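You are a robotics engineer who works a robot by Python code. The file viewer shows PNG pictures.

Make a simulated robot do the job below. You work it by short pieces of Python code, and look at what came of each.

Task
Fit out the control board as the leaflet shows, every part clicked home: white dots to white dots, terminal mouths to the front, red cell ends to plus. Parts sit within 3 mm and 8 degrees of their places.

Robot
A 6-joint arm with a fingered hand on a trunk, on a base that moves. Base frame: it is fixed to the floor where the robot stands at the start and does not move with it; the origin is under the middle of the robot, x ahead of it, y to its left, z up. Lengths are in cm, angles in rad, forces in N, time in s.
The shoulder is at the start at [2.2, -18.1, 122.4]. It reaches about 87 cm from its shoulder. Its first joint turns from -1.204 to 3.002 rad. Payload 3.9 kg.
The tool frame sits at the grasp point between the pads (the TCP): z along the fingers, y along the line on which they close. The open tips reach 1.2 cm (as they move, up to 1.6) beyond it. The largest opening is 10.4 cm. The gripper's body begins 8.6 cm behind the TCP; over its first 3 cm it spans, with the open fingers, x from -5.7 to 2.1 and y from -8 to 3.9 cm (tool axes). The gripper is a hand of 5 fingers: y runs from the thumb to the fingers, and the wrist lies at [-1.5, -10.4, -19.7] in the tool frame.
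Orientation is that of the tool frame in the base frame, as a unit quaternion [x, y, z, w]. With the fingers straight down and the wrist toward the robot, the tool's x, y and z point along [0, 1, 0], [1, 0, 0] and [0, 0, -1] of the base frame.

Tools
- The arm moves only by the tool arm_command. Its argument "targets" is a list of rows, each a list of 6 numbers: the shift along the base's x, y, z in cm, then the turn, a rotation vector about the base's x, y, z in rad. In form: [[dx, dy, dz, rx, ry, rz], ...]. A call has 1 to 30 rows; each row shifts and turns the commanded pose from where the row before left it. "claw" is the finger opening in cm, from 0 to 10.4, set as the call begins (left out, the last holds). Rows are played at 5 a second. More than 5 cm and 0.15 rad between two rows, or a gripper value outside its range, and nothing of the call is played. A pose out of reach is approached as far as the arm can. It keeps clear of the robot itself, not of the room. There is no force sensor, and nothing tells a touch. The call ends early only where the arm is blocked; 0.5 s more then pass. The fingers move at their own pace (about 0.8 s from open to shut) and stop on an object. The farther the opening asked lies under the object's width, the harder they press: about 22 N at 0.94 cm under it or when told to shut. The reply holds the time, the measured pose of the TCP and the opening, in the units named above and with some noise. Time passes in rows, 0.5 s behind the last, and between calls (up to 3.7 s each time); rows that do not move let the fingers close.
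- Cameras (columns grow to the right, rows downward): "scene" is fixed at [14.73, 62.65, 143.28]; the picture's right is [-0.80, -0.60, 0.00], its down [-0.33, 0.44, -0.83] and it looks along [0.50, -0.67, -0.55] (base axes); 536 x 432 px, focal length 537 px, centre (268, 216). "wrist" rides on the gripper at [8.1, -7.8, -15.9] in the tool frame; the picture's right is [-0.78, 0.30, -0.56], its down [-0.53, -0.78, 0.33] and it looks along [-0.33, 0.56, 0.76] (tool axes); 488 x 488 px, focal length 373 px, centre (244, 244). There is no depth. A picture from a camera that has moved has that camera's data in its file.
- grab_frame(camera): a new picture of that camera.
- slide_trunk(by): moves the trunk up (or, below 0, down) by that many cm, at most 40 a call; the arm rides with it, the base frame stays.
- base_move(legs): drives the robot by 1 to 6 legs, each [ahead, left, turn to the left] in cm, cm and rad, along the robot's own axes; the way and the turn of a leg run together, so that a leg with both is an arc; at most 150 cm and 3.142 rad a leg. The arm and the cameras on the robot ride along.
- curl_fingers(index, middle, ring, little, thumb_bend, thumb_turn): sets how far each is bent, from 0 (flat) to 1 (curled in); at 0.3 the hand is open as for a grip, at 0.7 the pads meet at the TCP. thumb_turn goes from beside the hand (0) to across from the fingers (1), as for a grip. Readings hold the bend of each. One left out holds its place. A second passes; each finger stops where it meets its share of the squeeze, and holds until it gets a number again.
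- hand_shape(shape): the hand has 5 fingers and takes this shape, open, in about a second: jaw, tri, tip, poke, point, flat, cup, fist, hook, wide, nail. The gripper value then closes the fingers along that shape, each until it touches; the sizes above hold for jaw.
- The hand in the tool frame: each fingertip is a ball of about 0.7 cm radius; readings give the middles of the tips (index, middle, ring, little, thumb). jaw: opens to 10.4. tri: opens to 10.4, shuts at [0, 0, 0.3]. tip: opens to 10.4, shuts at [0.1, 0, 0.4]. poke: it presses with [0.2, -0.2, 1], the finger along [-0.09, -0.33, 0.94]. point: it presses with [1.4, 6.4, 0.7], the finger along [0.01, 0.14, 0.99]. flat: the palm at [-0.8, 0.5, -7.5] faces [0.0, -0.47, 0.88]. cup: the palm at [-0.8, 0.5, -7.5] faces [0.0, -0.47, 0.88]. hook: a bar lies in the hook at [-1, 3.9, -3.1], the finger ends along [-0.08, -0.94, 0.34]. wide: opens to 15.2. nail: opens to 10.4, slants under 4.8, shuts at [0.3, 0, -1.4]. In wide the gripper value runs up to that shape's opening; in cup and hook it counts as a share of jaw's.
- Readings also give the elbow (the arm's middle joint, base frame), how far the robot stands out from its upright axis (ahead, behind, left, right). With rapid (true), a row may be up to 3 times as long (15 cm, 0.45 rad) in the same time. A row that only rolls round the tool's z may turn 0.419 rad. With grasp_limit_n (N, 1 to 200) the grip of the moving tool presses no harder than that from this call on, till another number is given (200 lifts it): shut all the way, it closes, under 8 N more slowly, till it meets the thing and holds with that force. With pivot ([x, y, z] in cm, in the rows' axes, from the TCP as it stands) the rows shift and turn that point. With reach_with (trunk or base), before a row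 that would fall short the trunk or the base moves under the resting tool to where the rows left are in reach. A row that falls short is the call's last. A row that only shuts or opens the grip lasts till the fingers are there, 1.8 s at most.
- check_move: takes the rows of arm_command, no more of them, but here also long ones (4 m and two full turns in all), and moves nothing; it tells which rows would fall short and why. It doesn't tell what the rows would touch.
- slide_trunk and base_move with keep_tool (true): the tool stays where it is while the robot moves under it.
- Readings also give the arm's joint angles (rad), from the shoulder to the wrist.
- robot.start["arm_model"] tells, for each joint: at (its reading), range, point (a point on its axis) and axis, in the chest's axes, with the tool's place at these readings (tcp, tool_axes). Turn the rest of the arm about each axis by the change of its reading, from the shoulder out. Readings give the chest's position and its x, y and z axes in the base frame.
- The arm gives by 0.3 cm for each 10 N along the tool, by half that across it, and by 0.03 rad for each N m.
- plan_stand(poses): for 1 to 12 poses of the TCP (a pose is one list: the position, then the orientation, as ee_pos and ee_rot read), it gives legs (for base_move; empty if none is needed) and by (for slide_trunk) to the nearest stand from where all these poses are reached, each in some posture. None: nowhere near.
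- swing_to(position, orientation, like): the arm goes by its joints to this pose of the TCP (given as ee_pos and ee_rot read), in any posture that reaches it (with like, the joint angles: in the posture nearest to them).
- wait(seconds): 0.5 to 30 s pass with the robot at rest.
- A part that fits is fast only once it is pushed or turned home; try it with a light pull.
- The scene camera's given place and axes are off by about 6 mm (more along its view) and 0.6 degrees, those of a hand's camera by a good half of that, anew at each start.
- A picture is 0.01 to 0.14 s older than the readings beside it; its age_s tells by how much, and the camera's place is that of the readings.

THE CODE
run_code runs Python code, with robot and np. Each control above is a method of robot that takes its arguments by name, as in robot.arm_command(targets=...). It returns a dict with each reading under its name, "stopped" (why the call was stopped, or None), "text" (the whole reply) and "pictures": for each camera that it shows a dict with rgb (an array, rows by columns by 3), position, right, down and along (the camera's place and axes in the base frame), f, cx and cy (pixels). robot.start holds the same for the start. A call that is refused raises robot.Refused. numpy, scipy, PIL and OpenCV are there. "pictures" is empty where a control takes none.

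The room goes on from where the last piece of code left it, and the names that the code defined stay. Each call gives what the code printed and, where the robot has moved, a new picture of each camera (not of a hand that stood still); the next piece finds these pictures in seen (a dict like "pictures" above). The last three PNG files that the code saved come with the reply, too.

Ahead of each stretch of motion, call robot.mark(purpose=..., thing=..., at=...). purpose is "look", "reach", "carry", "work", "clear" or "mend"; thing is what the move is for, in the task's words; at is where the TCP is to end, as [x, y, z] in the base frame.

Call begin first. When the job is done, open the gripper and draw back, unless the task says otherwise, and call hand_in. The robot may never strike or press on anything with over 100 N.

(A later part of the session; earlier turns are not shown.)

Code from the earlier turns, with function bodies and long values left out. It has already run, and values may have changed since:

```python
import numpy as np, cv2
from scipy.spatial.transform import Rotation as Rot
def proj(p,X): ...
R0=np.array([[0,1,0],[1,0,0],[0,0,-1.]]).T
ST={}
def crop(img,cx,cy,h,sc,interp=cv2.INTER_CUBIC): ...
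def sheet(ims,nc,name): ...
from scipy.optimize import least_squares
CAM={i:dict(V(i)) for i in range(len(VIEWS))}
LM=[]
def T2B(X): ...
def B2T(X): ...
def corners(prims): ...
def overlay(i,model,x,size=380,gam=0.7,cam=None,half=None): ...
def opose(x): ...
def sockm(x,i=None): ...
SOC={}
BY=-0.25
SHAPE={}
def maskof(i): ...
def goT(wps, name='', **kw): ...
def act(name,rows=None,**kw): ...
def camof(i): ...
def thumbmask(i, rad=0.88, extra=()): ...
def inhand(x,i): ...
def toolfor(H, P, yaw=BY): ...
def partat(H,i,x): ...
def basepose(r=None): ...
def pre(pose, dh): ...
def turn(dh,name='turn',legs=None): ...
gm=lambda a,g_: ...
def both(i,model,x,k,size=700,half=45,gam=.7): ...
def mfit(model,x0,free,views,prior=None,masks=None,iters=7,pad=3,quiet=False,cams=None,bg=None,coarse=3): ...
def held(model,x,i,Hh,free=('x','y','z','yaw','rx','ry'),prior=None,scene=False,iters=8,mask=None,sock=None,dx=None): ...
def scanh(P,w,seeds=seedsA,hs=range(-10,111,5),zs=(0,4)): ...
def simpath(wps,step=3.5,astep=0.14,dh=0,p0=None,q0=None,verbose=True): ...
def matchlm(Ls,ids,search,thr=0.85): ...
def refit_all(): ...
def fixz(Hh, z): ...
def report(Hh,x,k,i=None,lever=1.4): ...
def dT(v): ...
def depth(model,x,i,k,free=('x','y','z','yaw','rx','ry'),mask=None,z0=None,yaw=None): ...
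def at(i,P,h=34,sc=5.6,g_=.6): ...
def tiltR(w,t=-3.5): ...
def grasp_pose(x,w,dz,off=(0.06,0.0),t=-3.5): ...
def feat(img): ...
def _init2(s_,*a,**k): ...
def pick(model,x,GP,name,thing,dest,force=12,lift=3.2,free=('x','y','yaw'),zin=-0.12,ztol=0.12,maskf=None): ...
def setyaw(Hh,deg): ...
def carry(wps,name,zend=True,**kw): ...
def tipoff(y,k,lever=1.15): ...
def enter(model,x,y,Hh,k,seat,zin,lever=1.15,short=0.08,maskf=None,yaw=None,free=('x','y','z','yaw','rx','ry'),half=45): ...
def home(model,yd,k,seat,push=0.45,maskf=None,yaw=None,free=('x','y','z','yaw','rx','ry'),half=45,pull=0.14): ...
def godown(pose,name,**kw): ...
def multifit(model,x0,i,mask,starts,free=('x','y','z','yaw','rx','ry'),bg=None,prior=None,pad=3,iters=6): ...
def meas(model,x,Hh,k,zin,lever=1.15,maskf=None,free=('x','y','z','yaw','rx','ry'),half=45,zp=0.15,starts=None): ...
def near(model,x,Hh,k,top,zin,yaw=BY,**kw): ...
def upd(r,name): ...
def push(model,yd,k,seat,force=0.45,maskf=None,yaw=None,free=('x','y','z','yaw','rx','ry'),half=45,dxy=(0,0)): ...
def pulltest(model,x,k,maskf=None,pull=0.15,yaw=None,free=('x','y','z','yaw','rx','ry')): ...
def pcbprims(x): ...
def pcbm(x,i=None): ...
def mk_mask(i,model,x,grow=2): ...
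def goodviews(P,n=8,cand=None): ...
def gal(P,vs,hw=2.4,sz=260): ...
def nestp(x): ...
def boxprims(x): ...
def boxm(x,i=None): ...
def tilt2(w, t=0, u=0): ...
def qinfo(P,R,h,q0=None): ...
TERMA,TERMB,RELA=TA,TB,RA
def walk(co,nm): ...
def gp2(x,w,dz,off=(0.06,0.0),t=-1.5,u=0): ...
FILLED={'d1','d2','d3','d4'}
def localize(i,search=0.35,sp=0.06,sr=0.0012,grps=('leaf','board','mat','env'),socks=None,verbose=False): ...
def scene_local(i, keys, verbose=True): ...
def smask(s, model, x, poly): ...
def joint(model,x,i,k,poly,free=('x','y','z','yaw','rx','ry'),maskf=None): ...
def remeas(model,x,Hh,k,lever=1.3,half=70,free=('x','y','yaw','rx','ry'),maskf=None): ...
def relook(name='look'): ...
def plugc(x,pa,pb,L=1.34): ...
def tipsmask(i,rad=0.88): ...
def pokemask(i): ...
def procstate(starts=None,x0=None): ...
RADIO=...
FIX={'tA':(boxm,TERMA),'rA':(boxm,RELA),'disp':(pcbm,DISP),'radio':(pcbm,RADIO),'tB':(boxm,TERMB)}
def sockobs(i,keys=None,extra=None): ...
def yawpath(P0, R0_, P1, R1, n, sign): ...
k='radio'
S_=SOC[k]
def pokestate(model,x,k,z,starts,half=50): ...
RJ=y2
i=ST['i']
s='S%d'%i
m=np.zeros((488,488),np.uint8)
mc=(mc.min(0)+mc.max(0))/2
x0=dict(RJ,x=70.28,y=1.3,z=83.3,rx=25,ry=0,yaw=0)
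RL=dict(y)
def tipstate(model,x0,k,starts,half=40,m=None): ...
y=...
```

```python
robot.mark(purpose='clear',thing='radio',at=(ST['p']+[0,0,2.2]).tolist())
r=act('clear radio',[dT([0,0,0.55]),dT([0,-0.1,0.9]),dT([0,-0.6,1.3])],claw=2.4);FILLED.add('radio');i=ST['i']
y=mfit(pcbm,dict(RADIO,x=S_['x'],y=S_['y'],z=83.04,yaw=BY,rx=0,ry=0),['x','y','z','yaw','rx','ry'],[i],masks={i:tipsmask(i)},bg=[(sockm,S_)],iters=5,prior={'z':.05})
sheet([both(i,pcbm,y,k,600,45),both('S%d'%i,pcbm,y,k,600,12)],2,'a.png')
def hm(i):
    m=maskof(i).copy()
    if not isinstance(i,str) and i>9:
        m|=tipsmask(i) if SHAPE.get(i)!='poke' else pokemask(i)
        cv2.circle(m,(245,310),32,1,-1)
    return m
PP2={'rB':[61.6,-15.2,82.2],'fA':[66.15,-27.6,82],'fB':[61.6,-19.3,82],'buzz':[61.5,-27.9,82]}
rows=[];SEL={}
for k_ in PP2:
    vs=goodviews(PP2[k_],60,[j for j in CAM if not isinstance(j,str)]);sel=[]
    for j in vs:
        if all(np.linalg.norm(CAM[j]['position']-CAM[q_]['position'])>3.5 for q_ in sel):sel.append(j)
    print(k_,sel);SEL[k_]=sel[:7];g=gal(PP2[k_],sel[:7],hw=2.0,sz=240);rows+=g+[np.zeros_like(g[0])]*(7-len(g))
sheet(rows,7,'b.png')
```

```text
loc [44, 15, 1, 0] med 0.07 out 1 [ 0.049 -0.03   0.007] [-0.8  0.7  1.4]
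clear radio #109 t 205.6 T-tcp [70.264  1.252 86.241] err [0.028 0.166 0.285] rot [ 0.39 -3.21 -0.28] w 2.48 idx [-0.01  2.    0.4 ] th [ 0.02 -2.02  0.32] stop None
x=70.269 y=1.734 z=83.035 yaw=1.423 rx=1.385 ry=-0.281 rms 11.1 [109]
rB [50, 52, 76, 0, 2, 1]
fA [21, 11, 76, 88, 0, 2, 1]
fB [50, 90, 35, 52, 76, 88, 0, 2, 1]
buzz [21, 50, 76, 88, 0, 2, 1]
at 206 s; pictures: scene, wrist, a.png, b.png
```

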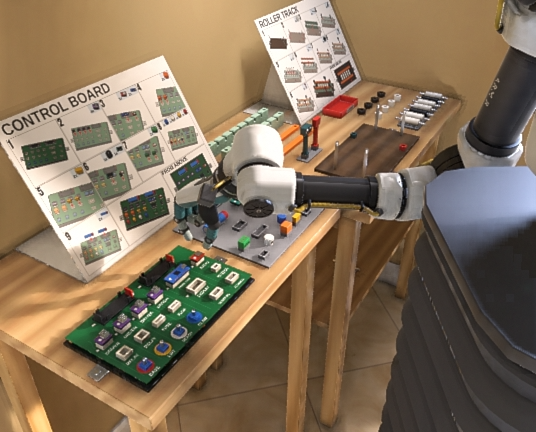

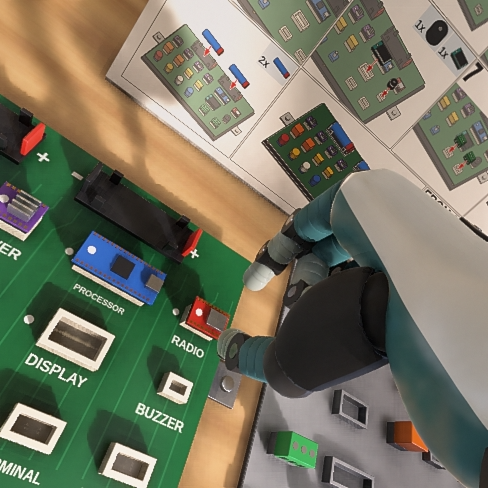

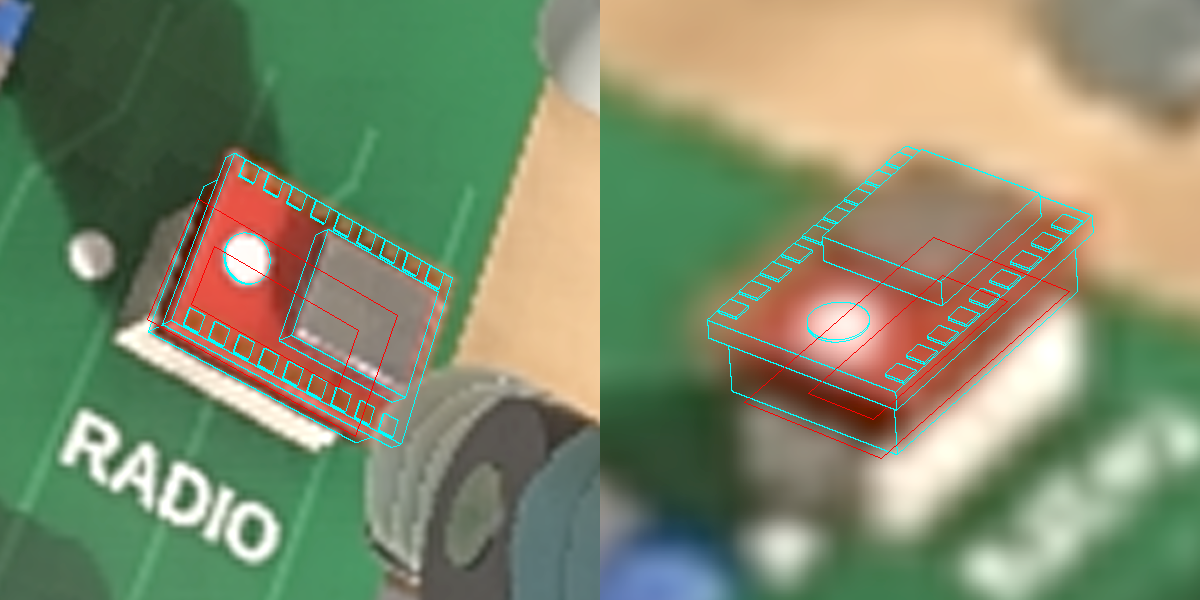

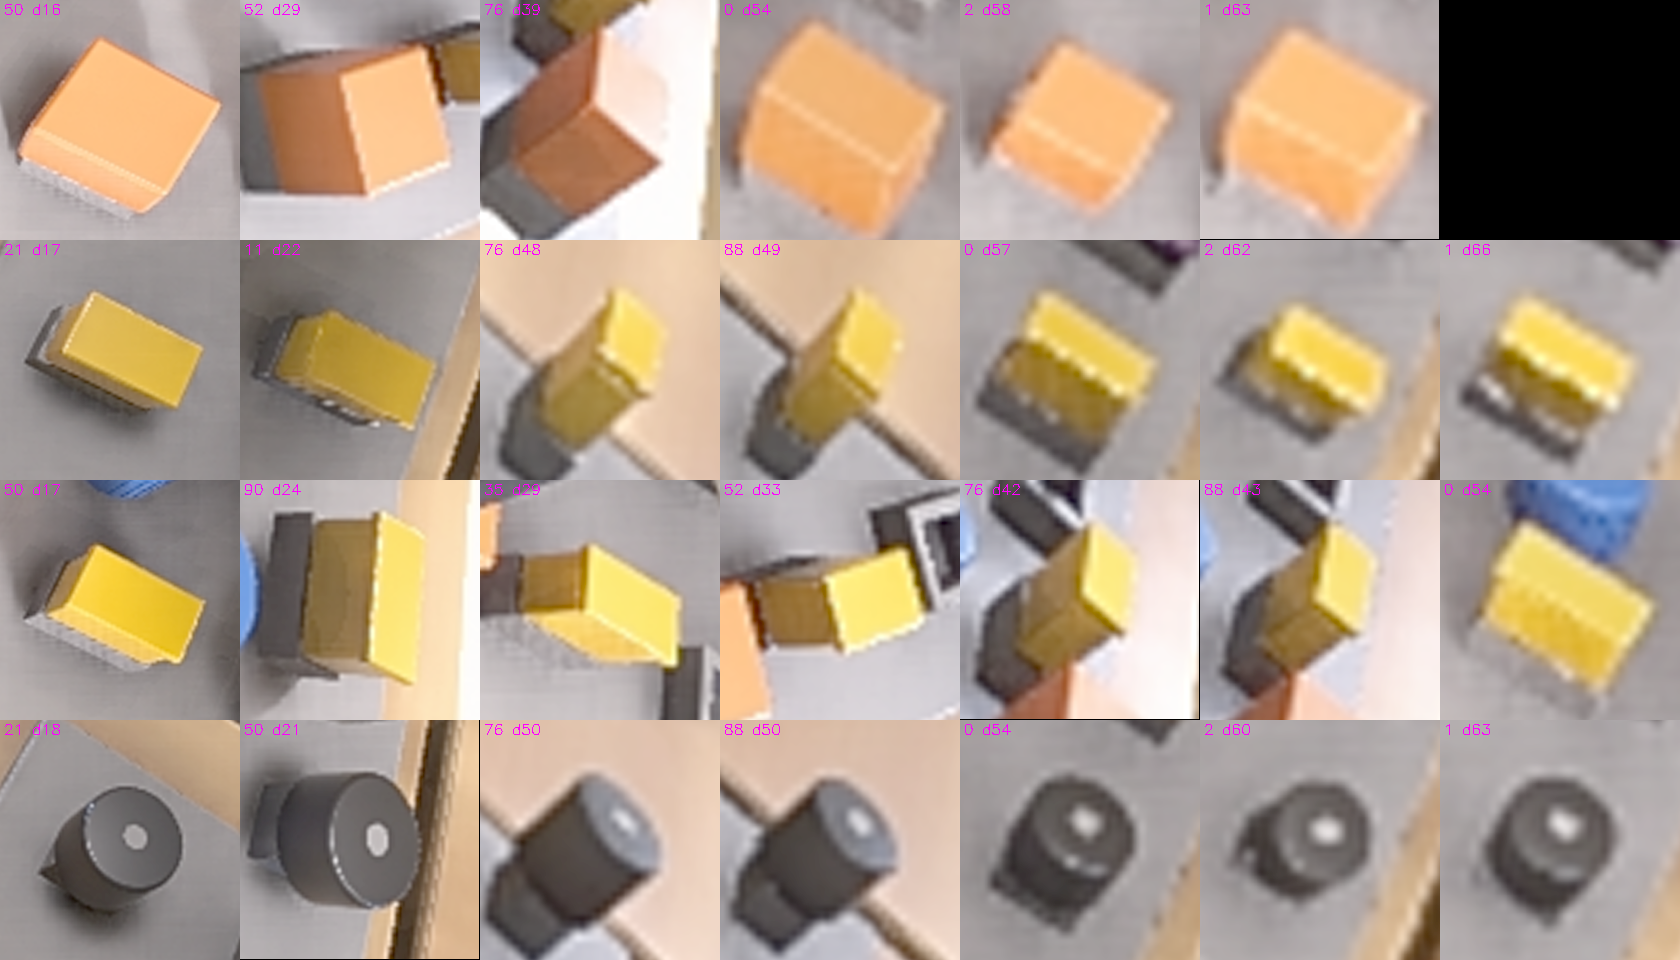

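```python
def fuseprims(x):
    P=[('box',(-x['a'],-x['b'],-x['tp']),(x['a'],x['b'],0),'cap'),('box',(-x['a']+x['i'],-x['b']+x['j'],-x['hb']),(x['a']-x['i'],x['b']-x['j'],-x['tp']),'body')]
    if x.get('plug'):P+=[('box',(-x['pa'],-x['pb'],-x['hb']-x['pl']),(x['pa'],x['pb'],-x['hb']),'plug')]
    if x.get('nest'):P+=[('box',(-x['na'],-x['nb'],-x['hb']-x['nh']),(x['na'],x['nb'],-x['hb']),'nest')]
    return P
def fusem(x,i=None):return (*opose(x),fuseprims(x))
def buzprims(x):
    P=[('cyl',(0,0),x['r'],-x['hb'],0,2,'body',8),('cyl',(0,0),x['dr'],0,0.01,2,'dot',1)]
    if x.get('plug'):P+=[('box',(-x['pa'],-x['pb'],-x['hb']-x['pl']),(x['pa'],x['pb'],-x['hb']),'plug')]
    if x.get('nest'):P+=[('box',(-x['na'],-x['nb'],-x['hb']-x['nh']),(x['na'],x['nb'],-x['hb']),'nest')]
    return P
def buzm(x,i=None):return (*opose(x),buzprims(x))
MS=lambda vs:{j:hm(j) for j in vs}
vs=[9,50,11,7,70,77,89,90];RELA=mfit(boxm,dict(RELA,na=.8,nb=.91,nh=.75),['x','y','z','yaw','a','b','hb'],vs,masks=MS(vs),coarse=0)
vs=[50,52,76,0,2];RELB=mfit(boxm,dict(RELA,x=61.6,y=-15.2),['x','y','yaw'],vs,masks=MS(vs));mfit(boxm,RELB,['x','y','z','yaw'],vs,masks=MS(vs),coarse=0)
F0=dict(x=61.6,y=-19.3,z=82.53,yaw=0,rx=0,ry=0,a=.46,b=1.0,tp=.15,i=.08,j=.08,hb=1.33,nest=1,na=.47,nb=1.01,nh=.75)
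vsb=[50,90,35,52,76,88];FUSB=mfit(fusem,F0,['x','y','z','yaw','a','b'],vsb,masks=MS(vsb));FUSB=mfit(fusem,FUSB,['x','y','z','yaw','a','b','tp','i','j','hb'],vsb,masks=MS(vsb),coarse=0)
vsa=[21,11,76,88,91];FUSA=mfit(fusem,dict(FUSB,x=66.15,y=-27.7),['x','y','z','yaw'],vsa,masks=MS(vsa))
vsz=[21,50,76,88,20,49];BUZ=mfit(buzm,dict(x=61.5,y=-27.9,z=82.5,yaw=-.3,rx=0,ry=0,r=.85,hb=1.3,dr=.2,nest=1,na=.545,nb=.75,nh=.75),['x','y','z','r','hb','dr'],vsz,masks=MS(vsz))
sheet([overlay(j,boxm,RELA,300,.6) for j in(9,90,70)]+[overlay(j,boxm,RELB,300,.6) for j in(50,52,76)]+[overlay(j,fusem,FUSB,300,.6) for j in(50,90,35)]+[overlay(j,fusem,FUSA,300,.6) for j in(21,11,91)]+[overlay(j,buzm,BUZ,300,.6) for j in(21,50,76)],6,'a.png')
Rw=tilt2(0,-3)
for nm,x_ in(('rA',RELA),('rB',RELB),('fA',FUSA),('fB',FUSB),('buz',BUZ)):print(nm,scanh([x_['x'],x_['y'],x_['z']],Rw,zs=(0,3.2)))
for nm in('r1','r2','f1','f2','buzz'):print(nm,scanh([SOC[nm]['x'],SOC[nm]['y'],83.5],Rw,zs=(0,2.5)))
```

```text
x=70.537 y=-17.993 z=82.847 yaw=-0.576 a=0.748 b=0.975 hb=1.550 rms 7.7 [9, 50, 11, 7, 70, 77, 89, 90]
x=61.590 y=-15.251 yaw=-0.933 rms 7.3 [50, 52, 76, 0, 2]
x=61.595 y=-15.259 z=82.805 yaw=-0.837 rms 7.1 [50, 52, 76, 0, 2]
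x=61.537 y=-19.394 z=82.566 yaw=-1.095 a=0.473 b=0.980 rms 9.2 [50, 90, 35, 52, 76, 88]
x=61.539 y=-19.394 z=82.562 yaw=-1.077 a=0.467 b=0.983 tp=0.149 i=0.056 j=0.098 hb=1.302 rms 9.2 [50, 90, 35, 52, 76, 88]
x=66.030 y=-27.578 z=82.501 yaw=-0.598 rms 7.4 [21, 11, 76, 88]
x=61.506 y=-27.818 z=82.403 r=0.873 hb=1.210 dr=0.210 rms 6.2 [21, 50, 76, 88, 20, 49]
rA -5(s34,m9) 0(s38,m17) 5(s40,m26) 10(s40,m34) 15(s40,m40) 20(s39,m45) 25(s37,m50) 30(s34,m61) 35(s26,m72) 40(s15,m49)
rB 0(s43,m4) 5(s43,m9) 10(s43,m15) 15(s41,m24) 20(s39,m34) 25(s35,m45) 30(s28,m56) 35(s19,m45) 40(s8,m19)
fA -10(s31,m21) -5(s34,m30) 0(s36,m39) 5(s36,m46) 10(s35,m52) 15(s33,m55) 20(s30,m65) 25(s24,m75) 30(s14,m53) 35(s2,m20)
fB -10(s43,m3) -5(s43,m10) 0(s43,m16) 5(s42,m21) 10(s42,m27) 15(s40,m37) 20(s38,m47) 25(s30,m58) 30(s20,m52) 35(s9,m27)
buz -10(s39,m25) -5(s39,m33) 0(s39,m38) 5(s37,m43) 10(s35,m49) 15(s33,m59) 20(s26,m70) 25(s16,m53) 30(s4,m23)
r1 60(s42,m5) 65(s43,m14) 70(s41,m23) 75(s37,m33) 80(s32,m43) 85(s26,m54) 90(s19,m42) 95(s10,m18)
r2 55(s41,m3) 60(s42,m12) 65(s41,m21) 70(s38,m31) 75(s33,m41) 80(s27,m52) 85(s20,m42) 90(s12,m20)
f1 50(s41,m2) 55(s41,m11) 60(s41,m20) 65(s38,m29) 70(s33,m40) 75(s27,m51) 80(s21,m41) 85(s13,m20)
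f2 50(s41,m10) 55(s40,m19) 60(s38,m29) 65(s33,m39) 70(s27,m50) 75(s21,m40) 80(s13,m19)
buzz 30(s41,m4) 35(s41,m13) 40(s40,m23) 45(s38,m33) 50(s33,m43) 55(s26,m53) 60(s19,m37) 65(s10,m13)
at 206 s; pictures: a.png
```

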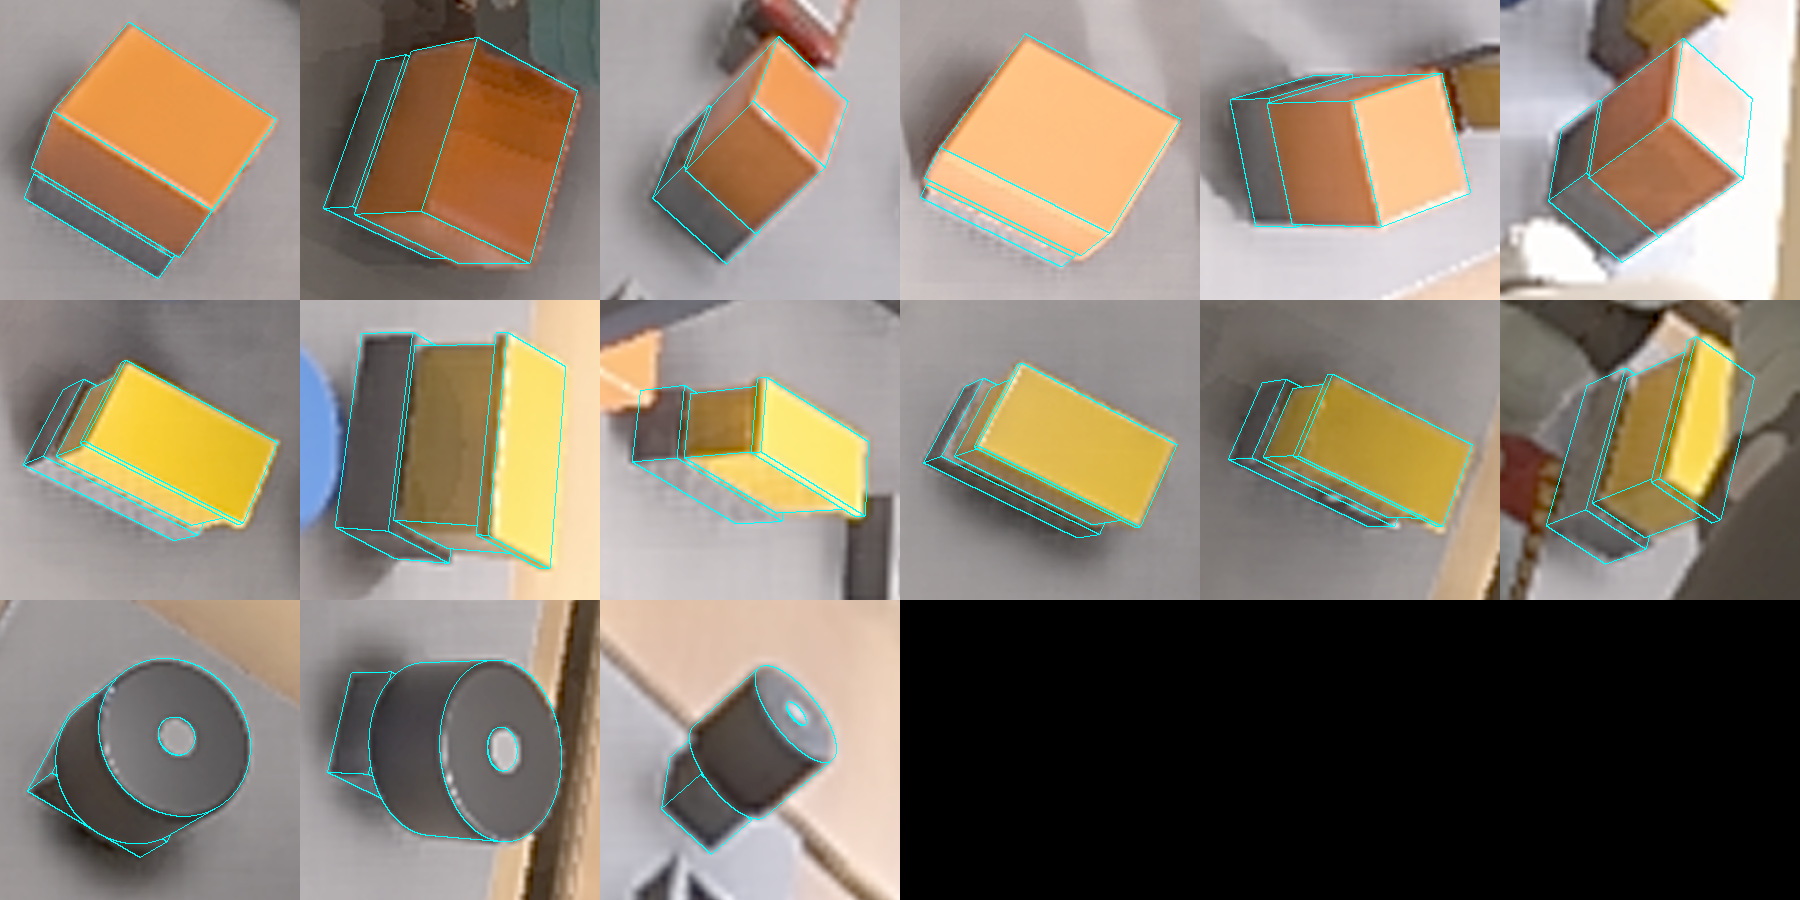

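```python
FIX.update(rA=(boxm,RELA),rB=(boxm,RELB),fA=(fusem,FUSA),fB=(fusem,FUSB),buz=(buzm,BUZ))
RELA['z']=RELB['z']=82.82;RELA['hb']=RELB['hb']=1.58
def approach(model,x,name,thing,w,dz,off,t,claw,via=None,hover=2.4,u=0):
    GP=gp2(x,w,dz,off=off,t=t,u=u);wps=(via or [])+[(GP[0]+[0,0,hover],GP[1])];simpath(wps+[GP])
    robot.mark(purpose='reach',thing=thing,at=T2B(GP[0]).tolist())
    goT(wps,'over '+name,claw=claw,extra=1,astep=.14)
    i=ST['i'];y=mfit(model,x,['x','y','yaw'] if model not in(buzm,) else ['x','y'],[i],masks={i:tipsmask(i)},iters=4)
    sheet([overlay(i,model,y,600,.6,half=55)],1,'a.png');return y
def grab(model,x,name,thing,dest,w,dz,off,t,force=20,lift=3.2,u=0,tol=(0.22,0.22,0.25),free=('x','y','yaw'),fixkey=None,half=50):
    GP=gp2(x,w,dz,off=off,t=t,u=u);d0=B2T(ST['p'])[2]-GP[0][2]
    goT([(GP[0]+[0,0,d0*.6],GP[1]),GP],'at '+name,step=1.1,extra=1)
    i=ST['i'];y=mfit(model,x,list(free),[i],masks={i:tipsmask(i)},iters=4)
    want=GP[1].T@(T2B([x['x'],x['y'],x['z']])-T2B(GP[0]));got,Rh=inhand(y,i);d=got-want;print('  grasp error in tool axes',d)
    if (np.abs(d)>tol).any():
        v=ST['R']@d;robot.arm_command(targets=[[float(a) for a in v]+[0.,0,0],[0.]*6]);ST['cp']=ST['cp']+v;print('  corrected');got=want
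    robot.mark(purpose='carry',thing=thing,at=T2B(dest).tolist());FIX.pop(fixkey or name,None)
    for L in LM:
        if L['grp']=='mat' and L['name']==(fixkey or name):L['gone']=True
    act('lift '+name,[[0.]*6,[0,0,.15*lift,0,0,0],[0,0,.35*lift,0,0,0],[0,0,.5*lift,0,0,0]],claw=0.0,grasp_limit_n=force)
    i=ST['i'];y,Hh=held(model,dict(y,nest=0),i,(got,Rh),prior={'z':0.04},mask=tipsmask(i,.85))
    sheet([overlay(i,model,y,600,.6,half=half),gm(crop(CAM[i]['rgb'],245,315,half,300/half),.6)],2,'a.png');return Hh
G0=gp2(RELA,RELA['yaw'],-0.12,off=(0.06,0),t=-3)
ya=approach(boxm,RELA,'rA','relay',RELA['yaw'],-0.12,(0.06,0),-3,2.5,via=[(G0[0]+[0,2.5,3.4],G0[1])])
```

```text
rows 8 sig 0.24 lim 0.65 body 0.28 maxstep 0.11 end [-0.454  0.828  1.589  0.166 -0.626  1.032]
  loc [37, 0, 0, 4] med 0.09 out 1 [ 0.063  0.003 -0.073] [-0.1  1.   0.7]
over rA #110 t 207.5 T-tcp [ 70.541 -18.139  85.068] err [0.032 0.08  0.253] rot [-0.14 -2.99 -0.27] w 2.51 idx [-0.01  2.    0.4 ] th [ 0.02 -2.02  0.32] stop None
x=70.545 y=-17.907 yaw=0.385 rms 6.6 [110]
at 208 s; pictures: scene, wrist, a.png
```

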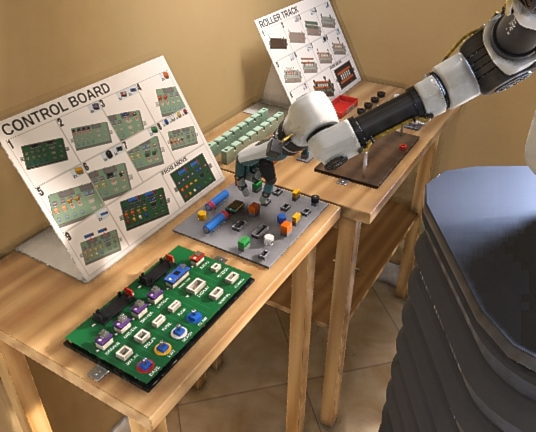

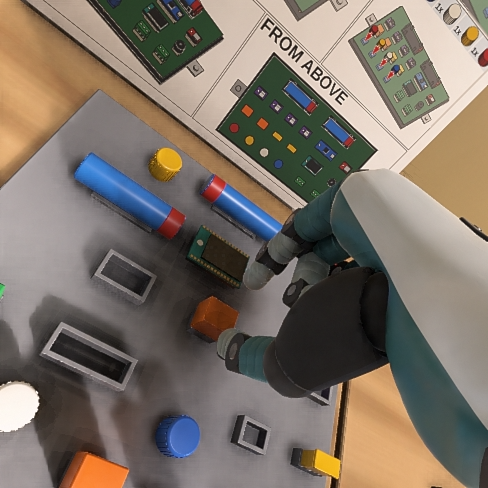

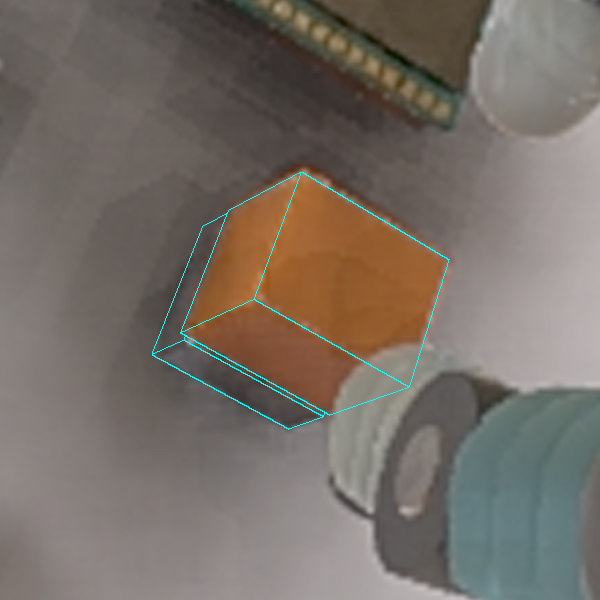

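```python
Hh=grab(boxm,ya,'rA','relay',[66.38,24.56,83.8],0.0,-0.12,(0.06,0),-3)
```

```text
loc [34, 0, 0, 4] med 0.09 out 0 [0.052 0.059 0.011] [-0.7 -0.   0.1]
at rA #111 t 209.0 T-tcp [ 70.387 -18.049  82.559] err [-0.126 -0.002  0.112] rot [-0.16 -3.03 -0.31] w 2.51 idx [-0.01  2.    0.4 ] th [ 0.02 -2.02  0.32] stop None
x=70.528 y=-17.917 yaw=2.614 rms 7.5 [111]
  grasp error in tool axes [ 0.072  0.148 -0.134]
  loc [37, 0, 0, 4] med 0.07 out 1 [-0.045 -0.01  -0.036] [ 0.7  0.5 -0.7]
lift rA #112 t 210.7 T-tcp [ 70.518 -18.107  85.786] err [ 0.005 -0.06   0.139] rot [-0.22 -3.01 -0.34] w 1.03 idx [0.09 1.26 0.38] th [-0.01 -1.21  0.3 ] stop None
x=70.713 y=-18.013 z=85.989 yaw=4.068 rx=2.316 ry=-4.085 rms 8.9 [112]
  in hand [ 0.094  0.205 -0.193] [ 2.797 -0.997  4.416]
at 211 s; pictures: scene, wrist, a.png
```

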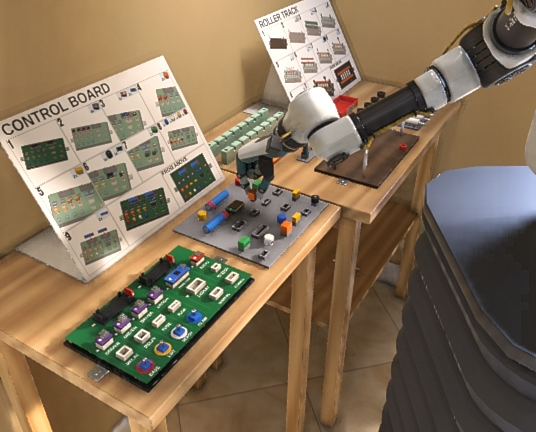

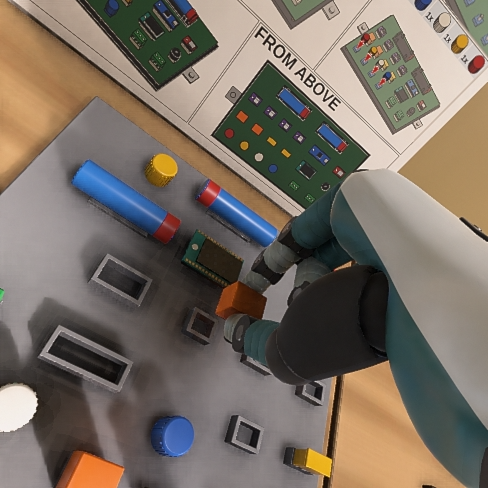

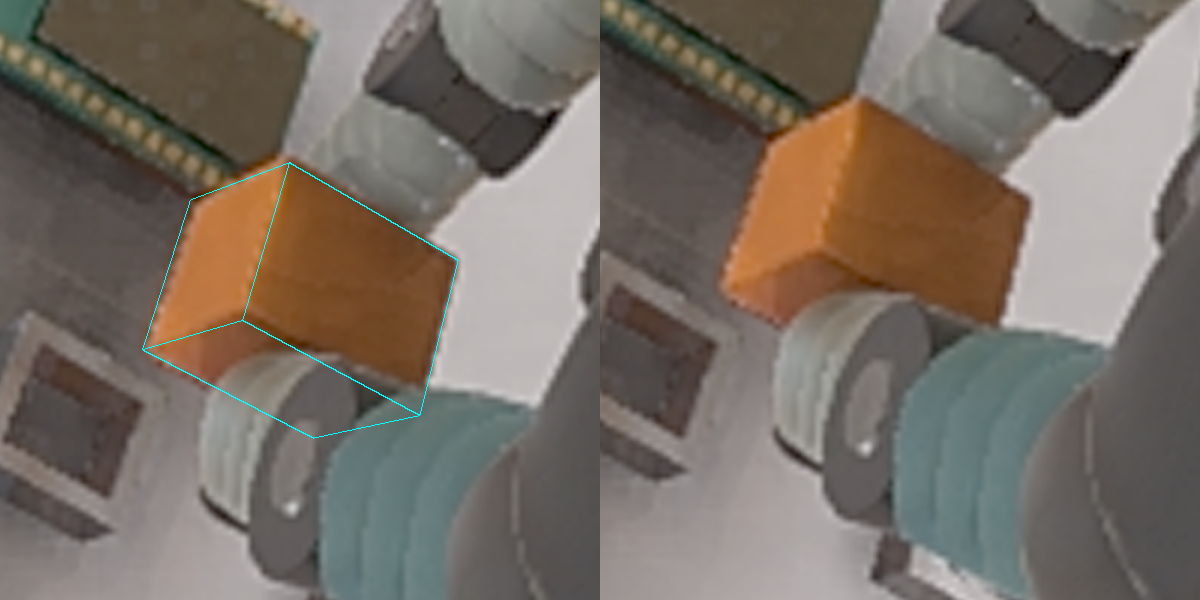

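```python
from scipy.ndimage import map_coordinates
def edge_list(prims,o):
    E=[]
    for n_,pr in enumerate(prims):
        if pr[0]=='box':
            lo,hi=np.array(pr[1],float),np.array(pr[2],float)
            for ax in range(3):
                a1,a2=[q for q in range(3) if q!=ax]
                for s1 in(0,1):
                    for s2 in(0,1):
                        A=lo.copy();A[a1]=(lo,hi)[s1][a1];A[a2]=(lo,hi)[s2][a2];B_=A.copy();B_[ax]=hi[ax]
                        v1=(o[a1]-A[a1])*(2*s1-1)>0;v2=(o[a2]-A[a2])*(2*s2-1)>0
                        E.append((A,B_,int(v1)+int(v2),pr[3]))
        elif pr[0]=='cyl':
            _,c,rad,a0,a1,ax,nm,ns=pr;i_,j_=[q for q in range(3) if q!=ax]
            def P(an,h):
                v=np.zeros(3);v[i_]=c[0]+rad*np.cos(an);v[j_]=c[1]+rad*np.sin(an);v[ax]=h;return v
            d=np.array([o[i_]-c[0],o[j_]-c[1]]);a_=np.arctan2(d[1],d[0]);b_=np.arccos(min(1,rad/np.linalg.norm(d)));N=24 if rad>.4 else 10
            for h,cap in((a1,o[ax]>a1),(a0,o[ax]<a0)):
                for q in range(N):
                    an=2*np.pi*(q+.5)/N;side=np.cos(an-a_)>np.cos(b_);k_=1+.66*(1-np.cos(np.pi/N))
                    A,B_=P(an-np.pi/N,h),P(an+np.pi/N,h)
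                    for v in(A,B_):v[i_]=c[0]+(v[i_]-c[0])*k_;v[j_]=c[1]+(v[j_]-c[1])*k_
                    E.append((A,B_,int(side)+int(cap),nm))
            for sg in(-1,1):E.append((P(a_+sg*b_,a0),P(a_+sg*b_,a1),1,nm))
    return E
def visible(o,Pts,prims):
    d=Pts-o;ok=np.ones(len(d),bool);eps=0.03/np.linalg.norm(d,axis=1)
    for pr in prims:
        if pr[0]=='box':
            lo,hi=np.array(pr[1])+.004,np.array(pr[2])-.004;inv=1/np.where(abs(d)<1e-12,1e-12,d);a,b=(lo-o)*inv,(hi-o)*inv
            tn,tf=np.minimum(a,b).max(1),np.maximum(a,b).min(1);ok&=~((tn<tf)&(tn<1-eps))
        elif pr[0]=='cyl':
            _,c,rad,a0,a1,ax,nm,ns=pr;i_,j_=[q for q in range(3) if q!=ax];rad=rad-.012
            ox,oy=o[i_]-c[0],o[j_]-c[1];A=d[:,i_]**2+d[:,j_]**2;B_=ox*d[:,i_]+oy*d[:,j_];D=B_**2-A*(ox**2+oy**2-rad**2);sq=np.sqrt(np.maximum(D,0))
            z1,z2=(a0+.004-o[ax])/d[:,ax],(a1-.004-o[ax])/d[:,ax];t=np.maximum((-B_-sq)/A,np.minimum(z1,z2));ok&=~((D>0)&(t<np.minimum((-B_+sq)/A,np.maximum(z1,z2)))&(t<1-eps))
    return ok
EF={}
def efit(model,x0,free,views,masks=None,prior=None,search=(3,2,1.5,1.2),skip=('nest','mouth'),crease=0.5,quiet=False,occ=None):
    x=dict(x0);ang=('yaw','rx','ry');free=list(free);v0=np.array([x[q] for q in free],float);ps=np.array([(prior or {}).get(q,10. if q in ang else .5) for q in free])
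    F={}
    for j in views:
        c=camof(j);a=np.sqrt(c['rgb'].astype(np.float32)+8);I=a.mean(2,keepdims=True);F[j]=np.concatenate([I*1.0,(a[...,:1]-a[...,1:2])*1.6,(a[...,2:]-a[...,1:2])*1.6],2)
    for sr in search:
        OB=[]
        for j in views:
            c=camof(j);pos,R,prims=model(x,j);o=(c['position']-pos)@R;E=edge_list(prims,o);idx=[];tt=[]
            for n_,(A,B_,vis,nm) in enumerate(E):
                if vis==0 or nm in skip:continue
                uv=proj(c,np.array([A,B_])@R.T+pos);Ln=np.linalg.norm(uv[1]-uv[0]);isarc=Ln<7 and any(p[0]=='cyl' and p[6]==nm for p in prims)
                if Ln<4 and not isarc:continue
                ts=[0.5] if isarc else np.arange(2,Ln-1.99,1.5)/Ln
                for t in ts:idx.append(n_);tt.append(t)
            idx=np.array(idx);tt=np.array(tt);EA=np.array([e[0] for e in E]);EB_=np.array([e[1] for e in E]);Pl=EA[idx]*(1-tt[:,None])+EB_[idx]*tt[:,None]
            ok=visible(o,Pl,prims);Pw=Pl@R.T+pos
            for om,ox in(occ or []):
                p2,R2,pr2=om(ox,j);ok&=visible((c['position']-p2)@R2,(Pw-p2)@R2,pr2)
            uv=proj(c,Pw);tg=proj(c,(Pl+0.02*(EB_-EA)[idx])@R.T+pos)-uv;tg/=np.linalg.norm(tg,axis=1,keepdims=True);nr=np.stack([-tg[:,1],tg[:,0]],1)
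            H_,W_=c['rgb'].shape[:2];ok&=(uv[:,0]>4)&(uv[:,0]<W_-4)&(uv[:,1]>4)&(uv[:,1]<H_-4)
            if masks and j in masks:
                mm=cv2.dilate(masks[j],np.ones((3,3),np.uint8));q=np.clip(uv.astype(int),0,[W_-1,H_-1]);ok&=mm[q[:,1],q[:,0]]==0
            idx,tt,uv,tg,nr=idx[ok],tt[ok],uv[ok],tg[ok],nr[ok]
            if len(idx)==0:continue
            ss=np.arange(-sr-1.5,sr+1.51,0.25);G=uv[:,None,None]+nr[:,None,None]*ss[None,:,None,None]+tg[:,None,None]*np.array([-1.,0,1])[None,None,:,None]-0.5
            Pr=np.stack([map_coordinates(F[j][...,ch],[G[...,1],G[...,0]],order=1).mean(2) for ch in range(3)],2)
            g=np.linalg.norm(Pr[:,8:]-Pr[:,:-8],axis=2);sm=ss[4:-4];g=cv2.GaussianBlur(g,(5,1),1.0);sc_=g*np.exp(-.5*(sm/(sr*1.2))**2);q=sc_.argmax(1);r_=np.arange(len(q))
            off=np.zeros(len(q));good=np.zeros(len(q),bool);pk=np.zeros(len(q))
            for n_ in r_:
                a=q[n_]
                while 0<a<len(sm)-1 and max(g[n_,a-1],g[n_,a+1])>g[n_,a]:a+=1 if g[n_,a+1]>g[n_,a-1] else -1
                if 0<a<len(sm)-1:
                    den=g[n_,a-1]-2*g[n_,a]+g[n_,a+1];off[n_]=sm[a]+(0.125*(g[n_,a-1]-g[n_,a+1])/den if den<0 else 0);good[n_]=True;pk[n_]=g[n_,a]
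            w=good*np.clip(pk/2.0,0,1)*np.array([1 if E[n_][2]==1 else crease for n_ in idx])
            OB.append((j,idx,tt,uv+nr*off[:,None],nr,w))
        def rs(v):
            y=dict(x);y.update(zip(free,v));out=[]
            for j,idx,tt,U,nr,w in OB:
                c=camof(j);pos,R,prims=model(y,j);E=edge_list(prims,(c['position']-pos)@R);EA=np.array([e[0] for e in E]);EB_=np.array([e[1] for e in E])
                e=((proj(c,(EA[idx]*(1-tt[:,None])+EB_[idx]*tt[:,None])@R.T+pos)-U)*nr).sum(1)/0.3;out.append(np.sign(e)*np.sqrt(np.log1p(e**2/sr**2))*sr*w*0.6)
            return np.r_[np.concatenate(out),(v-v0)/ps]
        v=np.array([x[q] for q in free],float);sol=least_squares(rs,v,x_scale=[1 if q in ang else .02 for q in free],diff_step=None,max_nfev=12);x.update(zip(free,sol.x))
    n_=sum((ob[5]>0).sum() for ob in OB);x['cost']=2*sol.cost/max(1,sum((ob[5]**2).sum() for ob in OB));EF['ob']=OB;sd=np.sqrt(np.diag(np.linalg.inv(sol.jac.T@sol.jac)))
    if not quiet:print('  E:',' '.join('%s=%.3f(%.2f)'%(q,a,b) for q,a,b in zip(free,sol.x,sd)),'cost %.2f n %d'%(x['cost'],n_))
    return x
def eshow(j,model,x,size=600,half=45,gam=.65,k=None):
    c=camof(j);a=np.ascontiguousarray(both(j,model,x,k,size,half,gam) if k else overlay(j,model,x,size,gam,cam=c,half=half));pos,R,pr=model(x,j);uv=proj(c,corners(pr)@R.T+pos);m=(uv.min(0)+uv.max(0))/2;sc=size/(2*half)
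    for ob in EF['ob']:
        if ob[0]==j:
            for u,w in zip(ob[3],ob[5]):
                if w>0:cv2.circle(a,tuple(int(q) for q in(u-m+half)*sc),2,(255,0,255) if w>.4 else (90,0,255),-1)
    return a
vs=[9,50,11,70,77,89];RE=efit(boxm,RELA,['x','y','z','yaw','a','b','hb'],vs,masks=MS(vs));im1=[eshow(j,boxm,RE,500,32) for j in(9,50,89)]
RE['nest']=0;i=ST['i'];y=efit(boxm,partat(Hh,i,RE),['x','y','z','yaw','rx','ry'],[i],masks={i:thumbmask(i)},prior={'z':.05});print(inhand(y,i)[0])
sheet(im1+[eshow(i,boxm,y,500,36)],4,'a.png')
```

```text
  E: x=70.536(0.00) y=-18.006(0.00) z=82.825(0.01) yaw=-0.370(0.17) a=0.768(0.00) b=0.982(0.00) hb=1.519(0.01) cost 0.26 n 724
  E: x=70.766(0.03) y=-17.983(0.03) z=85.994(0.04) yaw=1.172(0.76) rx=0.046(1.01) ry=1.075(1.08) cost 0.15 n 89
[ 0.125  0.258 -0.195]
at 211 s; pictures: a.png
```

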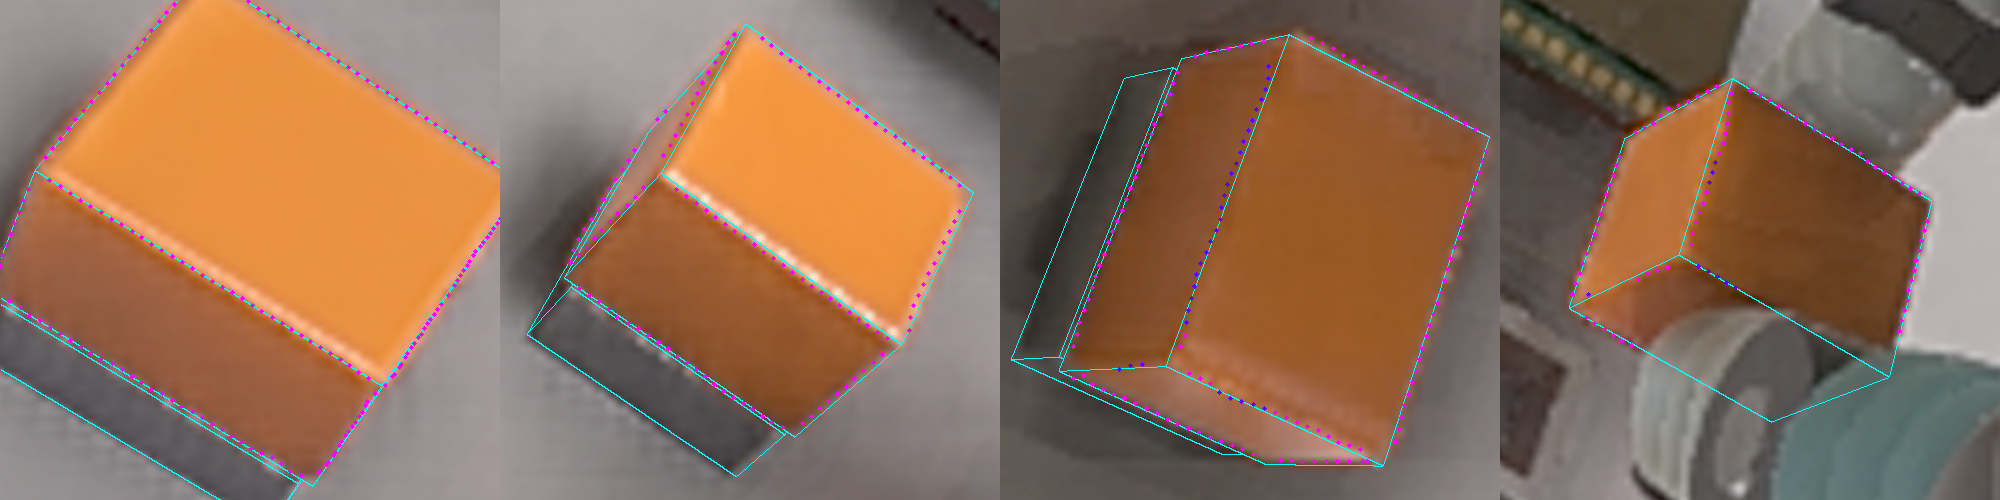

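```python
REL=dict(RE,nest=0);Hh=fixz(inhand(y,i),-0.26);print(Hh[0])
def carry(Hh,k,top,h,name,hover=1.9,yaw=BY,via=None,zmin=None):
    Pn=toolfor(Hh,[SOC[k]['x'],SOC[k]['y'],top],yaw);hv=(Pn[0]+[0,0,hover],Pn[1]);dh=np.radians(h)-basepose()[1] if h is not None else 0
    pp=pre(hv,dh) if dh else hv;p0=B2T(ST['p']);zz=max(p0[2],hv[0][2]) if zmin is None else zmin
    wps=(via or [(p0+(pp[0]-p0)*[.12,.12,0]+[0,0,zz-p0[2]],ST['R'])])+[pp];Q=simpath(wps);print('  pre',pp[0],qinfo(*Pn,h or np.degrees(basepose()[1])))
    goT(wps,'carry '+name,astep=.14,extra=0 if dh else 1)
    if dh:turn(dh)
    return Pn
def emeas(model,x,Hh,k,zin,lever,half=40,maskf=None,free=('x','y','z','yaw','rx','ry'),prior=None,**kw):
    i=ST['i'];x0=partat(Hh,i,x)
    y=efit(model,x0,list(free),[i],masks={i:(maskf or thumbmask)(i)},prior=prior or {'z':.04,'rx':3,'ry':3,'yaw':3},**kw)
    Hn=inhand(y,i);print('  in hand',Hn[0],np.degrees(Rot.from_matrix(R0@Hn[1]).as_rotvec()))
    Hn=fixz(Hn,zin) if zin is not None else Hn;y=report(Hn,x,k,lever=lever);scene_local(i,[q for q in('disp','t1','t2','f2','f1','r2','buzz') if q not in FILLED and q!=k],False)
    kk=k if 'a' in SOC[k] else None
    sheet([eshow(i,model,y,700,half,k=kk),eshow('S%d'%i,model,y,700,half*.36,k=kk)],2,'a.png');return y,Hn
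k='r1';S_=SOC[k]
Pn=carry(Hh,k,84.85,66,'rA')
y,Hh=emeas(boxm,REL,Hh,k,-0.26,2.25)
```

```text
[ 0.159  0.222 -0.26 ]
rows 6 sig 0.20 lim 0.57 body 0.15 maxstep 0.20 end [-0.076  0.164  1.739 -0.485 -1.347  1.151]
  pre [66.909 -1.323 86.475] ([-0.08, 0.16, 1.68, -0.5, -1.29, 1.18], 'lim 0.56 (j1)', 'body 0.14', 'sig 0.43')
  loc [56, 10, 0, 0] med 0.07 out 0 [ 0.011 -0.032  0.037] [ 0.5 -0.2 -2. ]
carry rA #113 t 212.4 T-tcp [66.721 -1.259 86.571] err [-0.182  0.005  0.235] rot [ -1.27  -3.59 -29.3 ] w 1.08 idx [0.09 1.26 0.38] th [ 0.02 -1.09  0.24] stop None
  loc [4, 6, 0, 1] med 0.10 out 0 [-0.03   0.078 -0.016] [-1.3  0.9 -1.3]
turn #114 t 214.3 T-tcp [65.89  24.646 86.589] err [ 0.093 -0.101  0.253] rot [-0.33 -3.76 -1.43] w 1.08 idx [0.09 1.26 0.38] th [ 0.07 -1.05  0.34] stop None
  base [12.86, 11.59, 1.155]
  E: x=66.099(0.03) y=24.814(0.02) z=86.860(0.04) yaw=0.161(0.65) rx=1.331(0.77) ry=0.143(1.19) cost 0.30 n 84
  in hand [ 0.172  0.223 -0.257] [1.661 3.916 1.544]
  part at 66.097 24.816 86.863  tip off -0.288 0.310  rx 1.3 ry 0.1 yaw 0.2
at 214 s; pictures: scene, wrist, a.png
```

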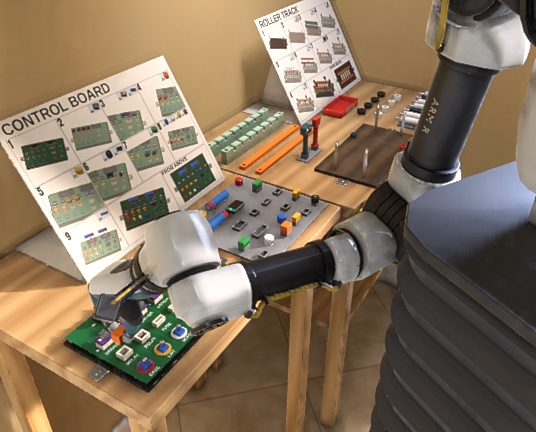

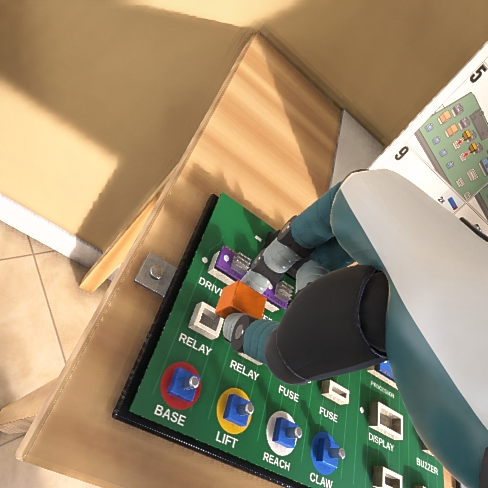

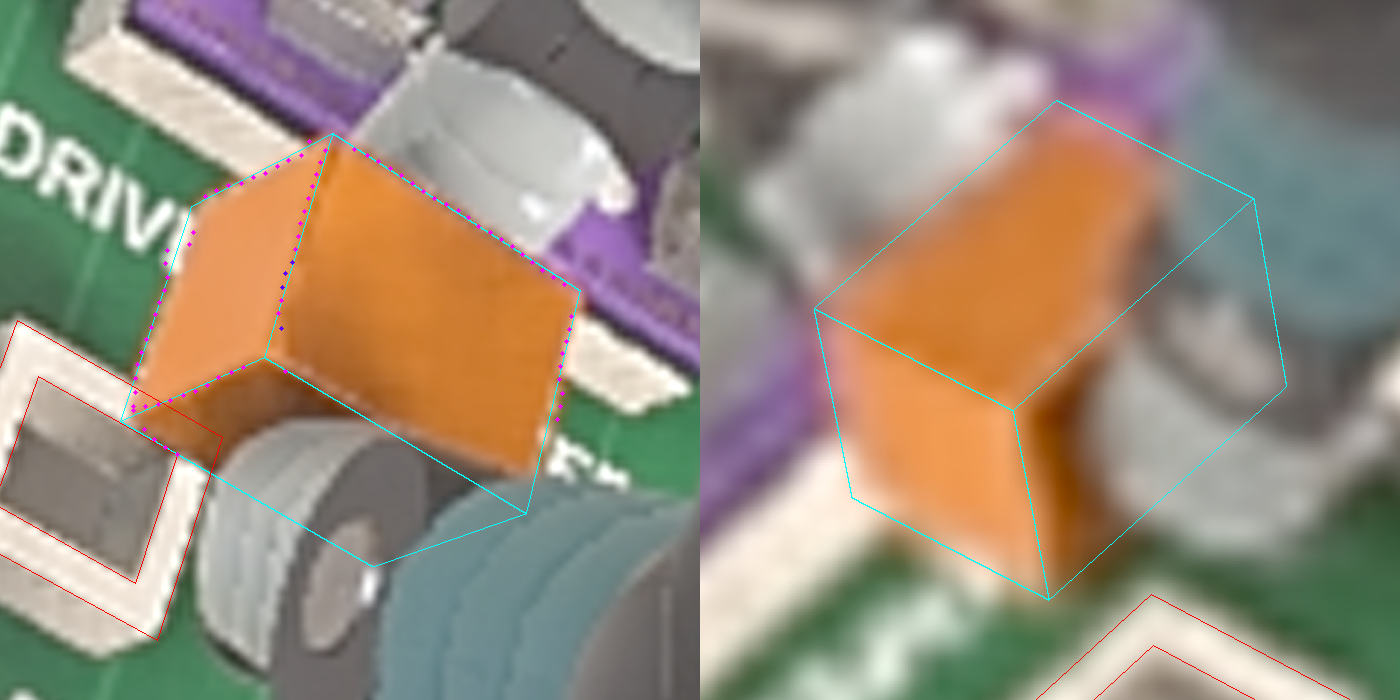

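```python
def lower(Hh,k,top,name,yaw=BY,step=0.9):
    Pn=toolfor(Hh,[SOC[k]['x'],SOC[k]['y'],top],yaw);d=B2T(ST['p'])[2]-Pn[0][2]
    goT(([(Pn[0]+[0,0,d*0.55],Pn[1])] if d>1.0 else [])+[Pn],name,step=step,astep=.05,extra=1);ST['ez']=ST['p'][2]-ST['cp'][2]
lower(Hh,k,84.82,'near r1')
y,Hh=emeas(boxm,REL,Hh,k,-0.26,2.28)
```

```text
loc [5, 6, 0, 0] med 0.04 out 0 [-0.023  0.043 -0.008] [-0.7 -0.1 -1.7]
near r1 #115 t 215.6 T-tcp [66.271 24.405 84.485] err [-0.063 -0.059  0.169] rot [-1.42 -3.82 -1.9 ] w 1.09 idx [0.09 1.26 0.38] th [ 0.07 -1.05  0.34] stop None
  E: x=66.514(0.03) y=24.602(0.02) z=84.734(0.04) yaw=-1.751(0.60) rx=-0.193(0.69) ry=-0.080(1.03) cost 0.32 n 87
  in hand [ 0.198  0.253 -0.238] [1.165 3.761 0.159]
  part at 66.501 24.614 84.755  tip off 0.125 0.049  rx -0.2 ry -0.1 yaw -1.8
at 216 s; pictures: scene, wrist, a.png
```

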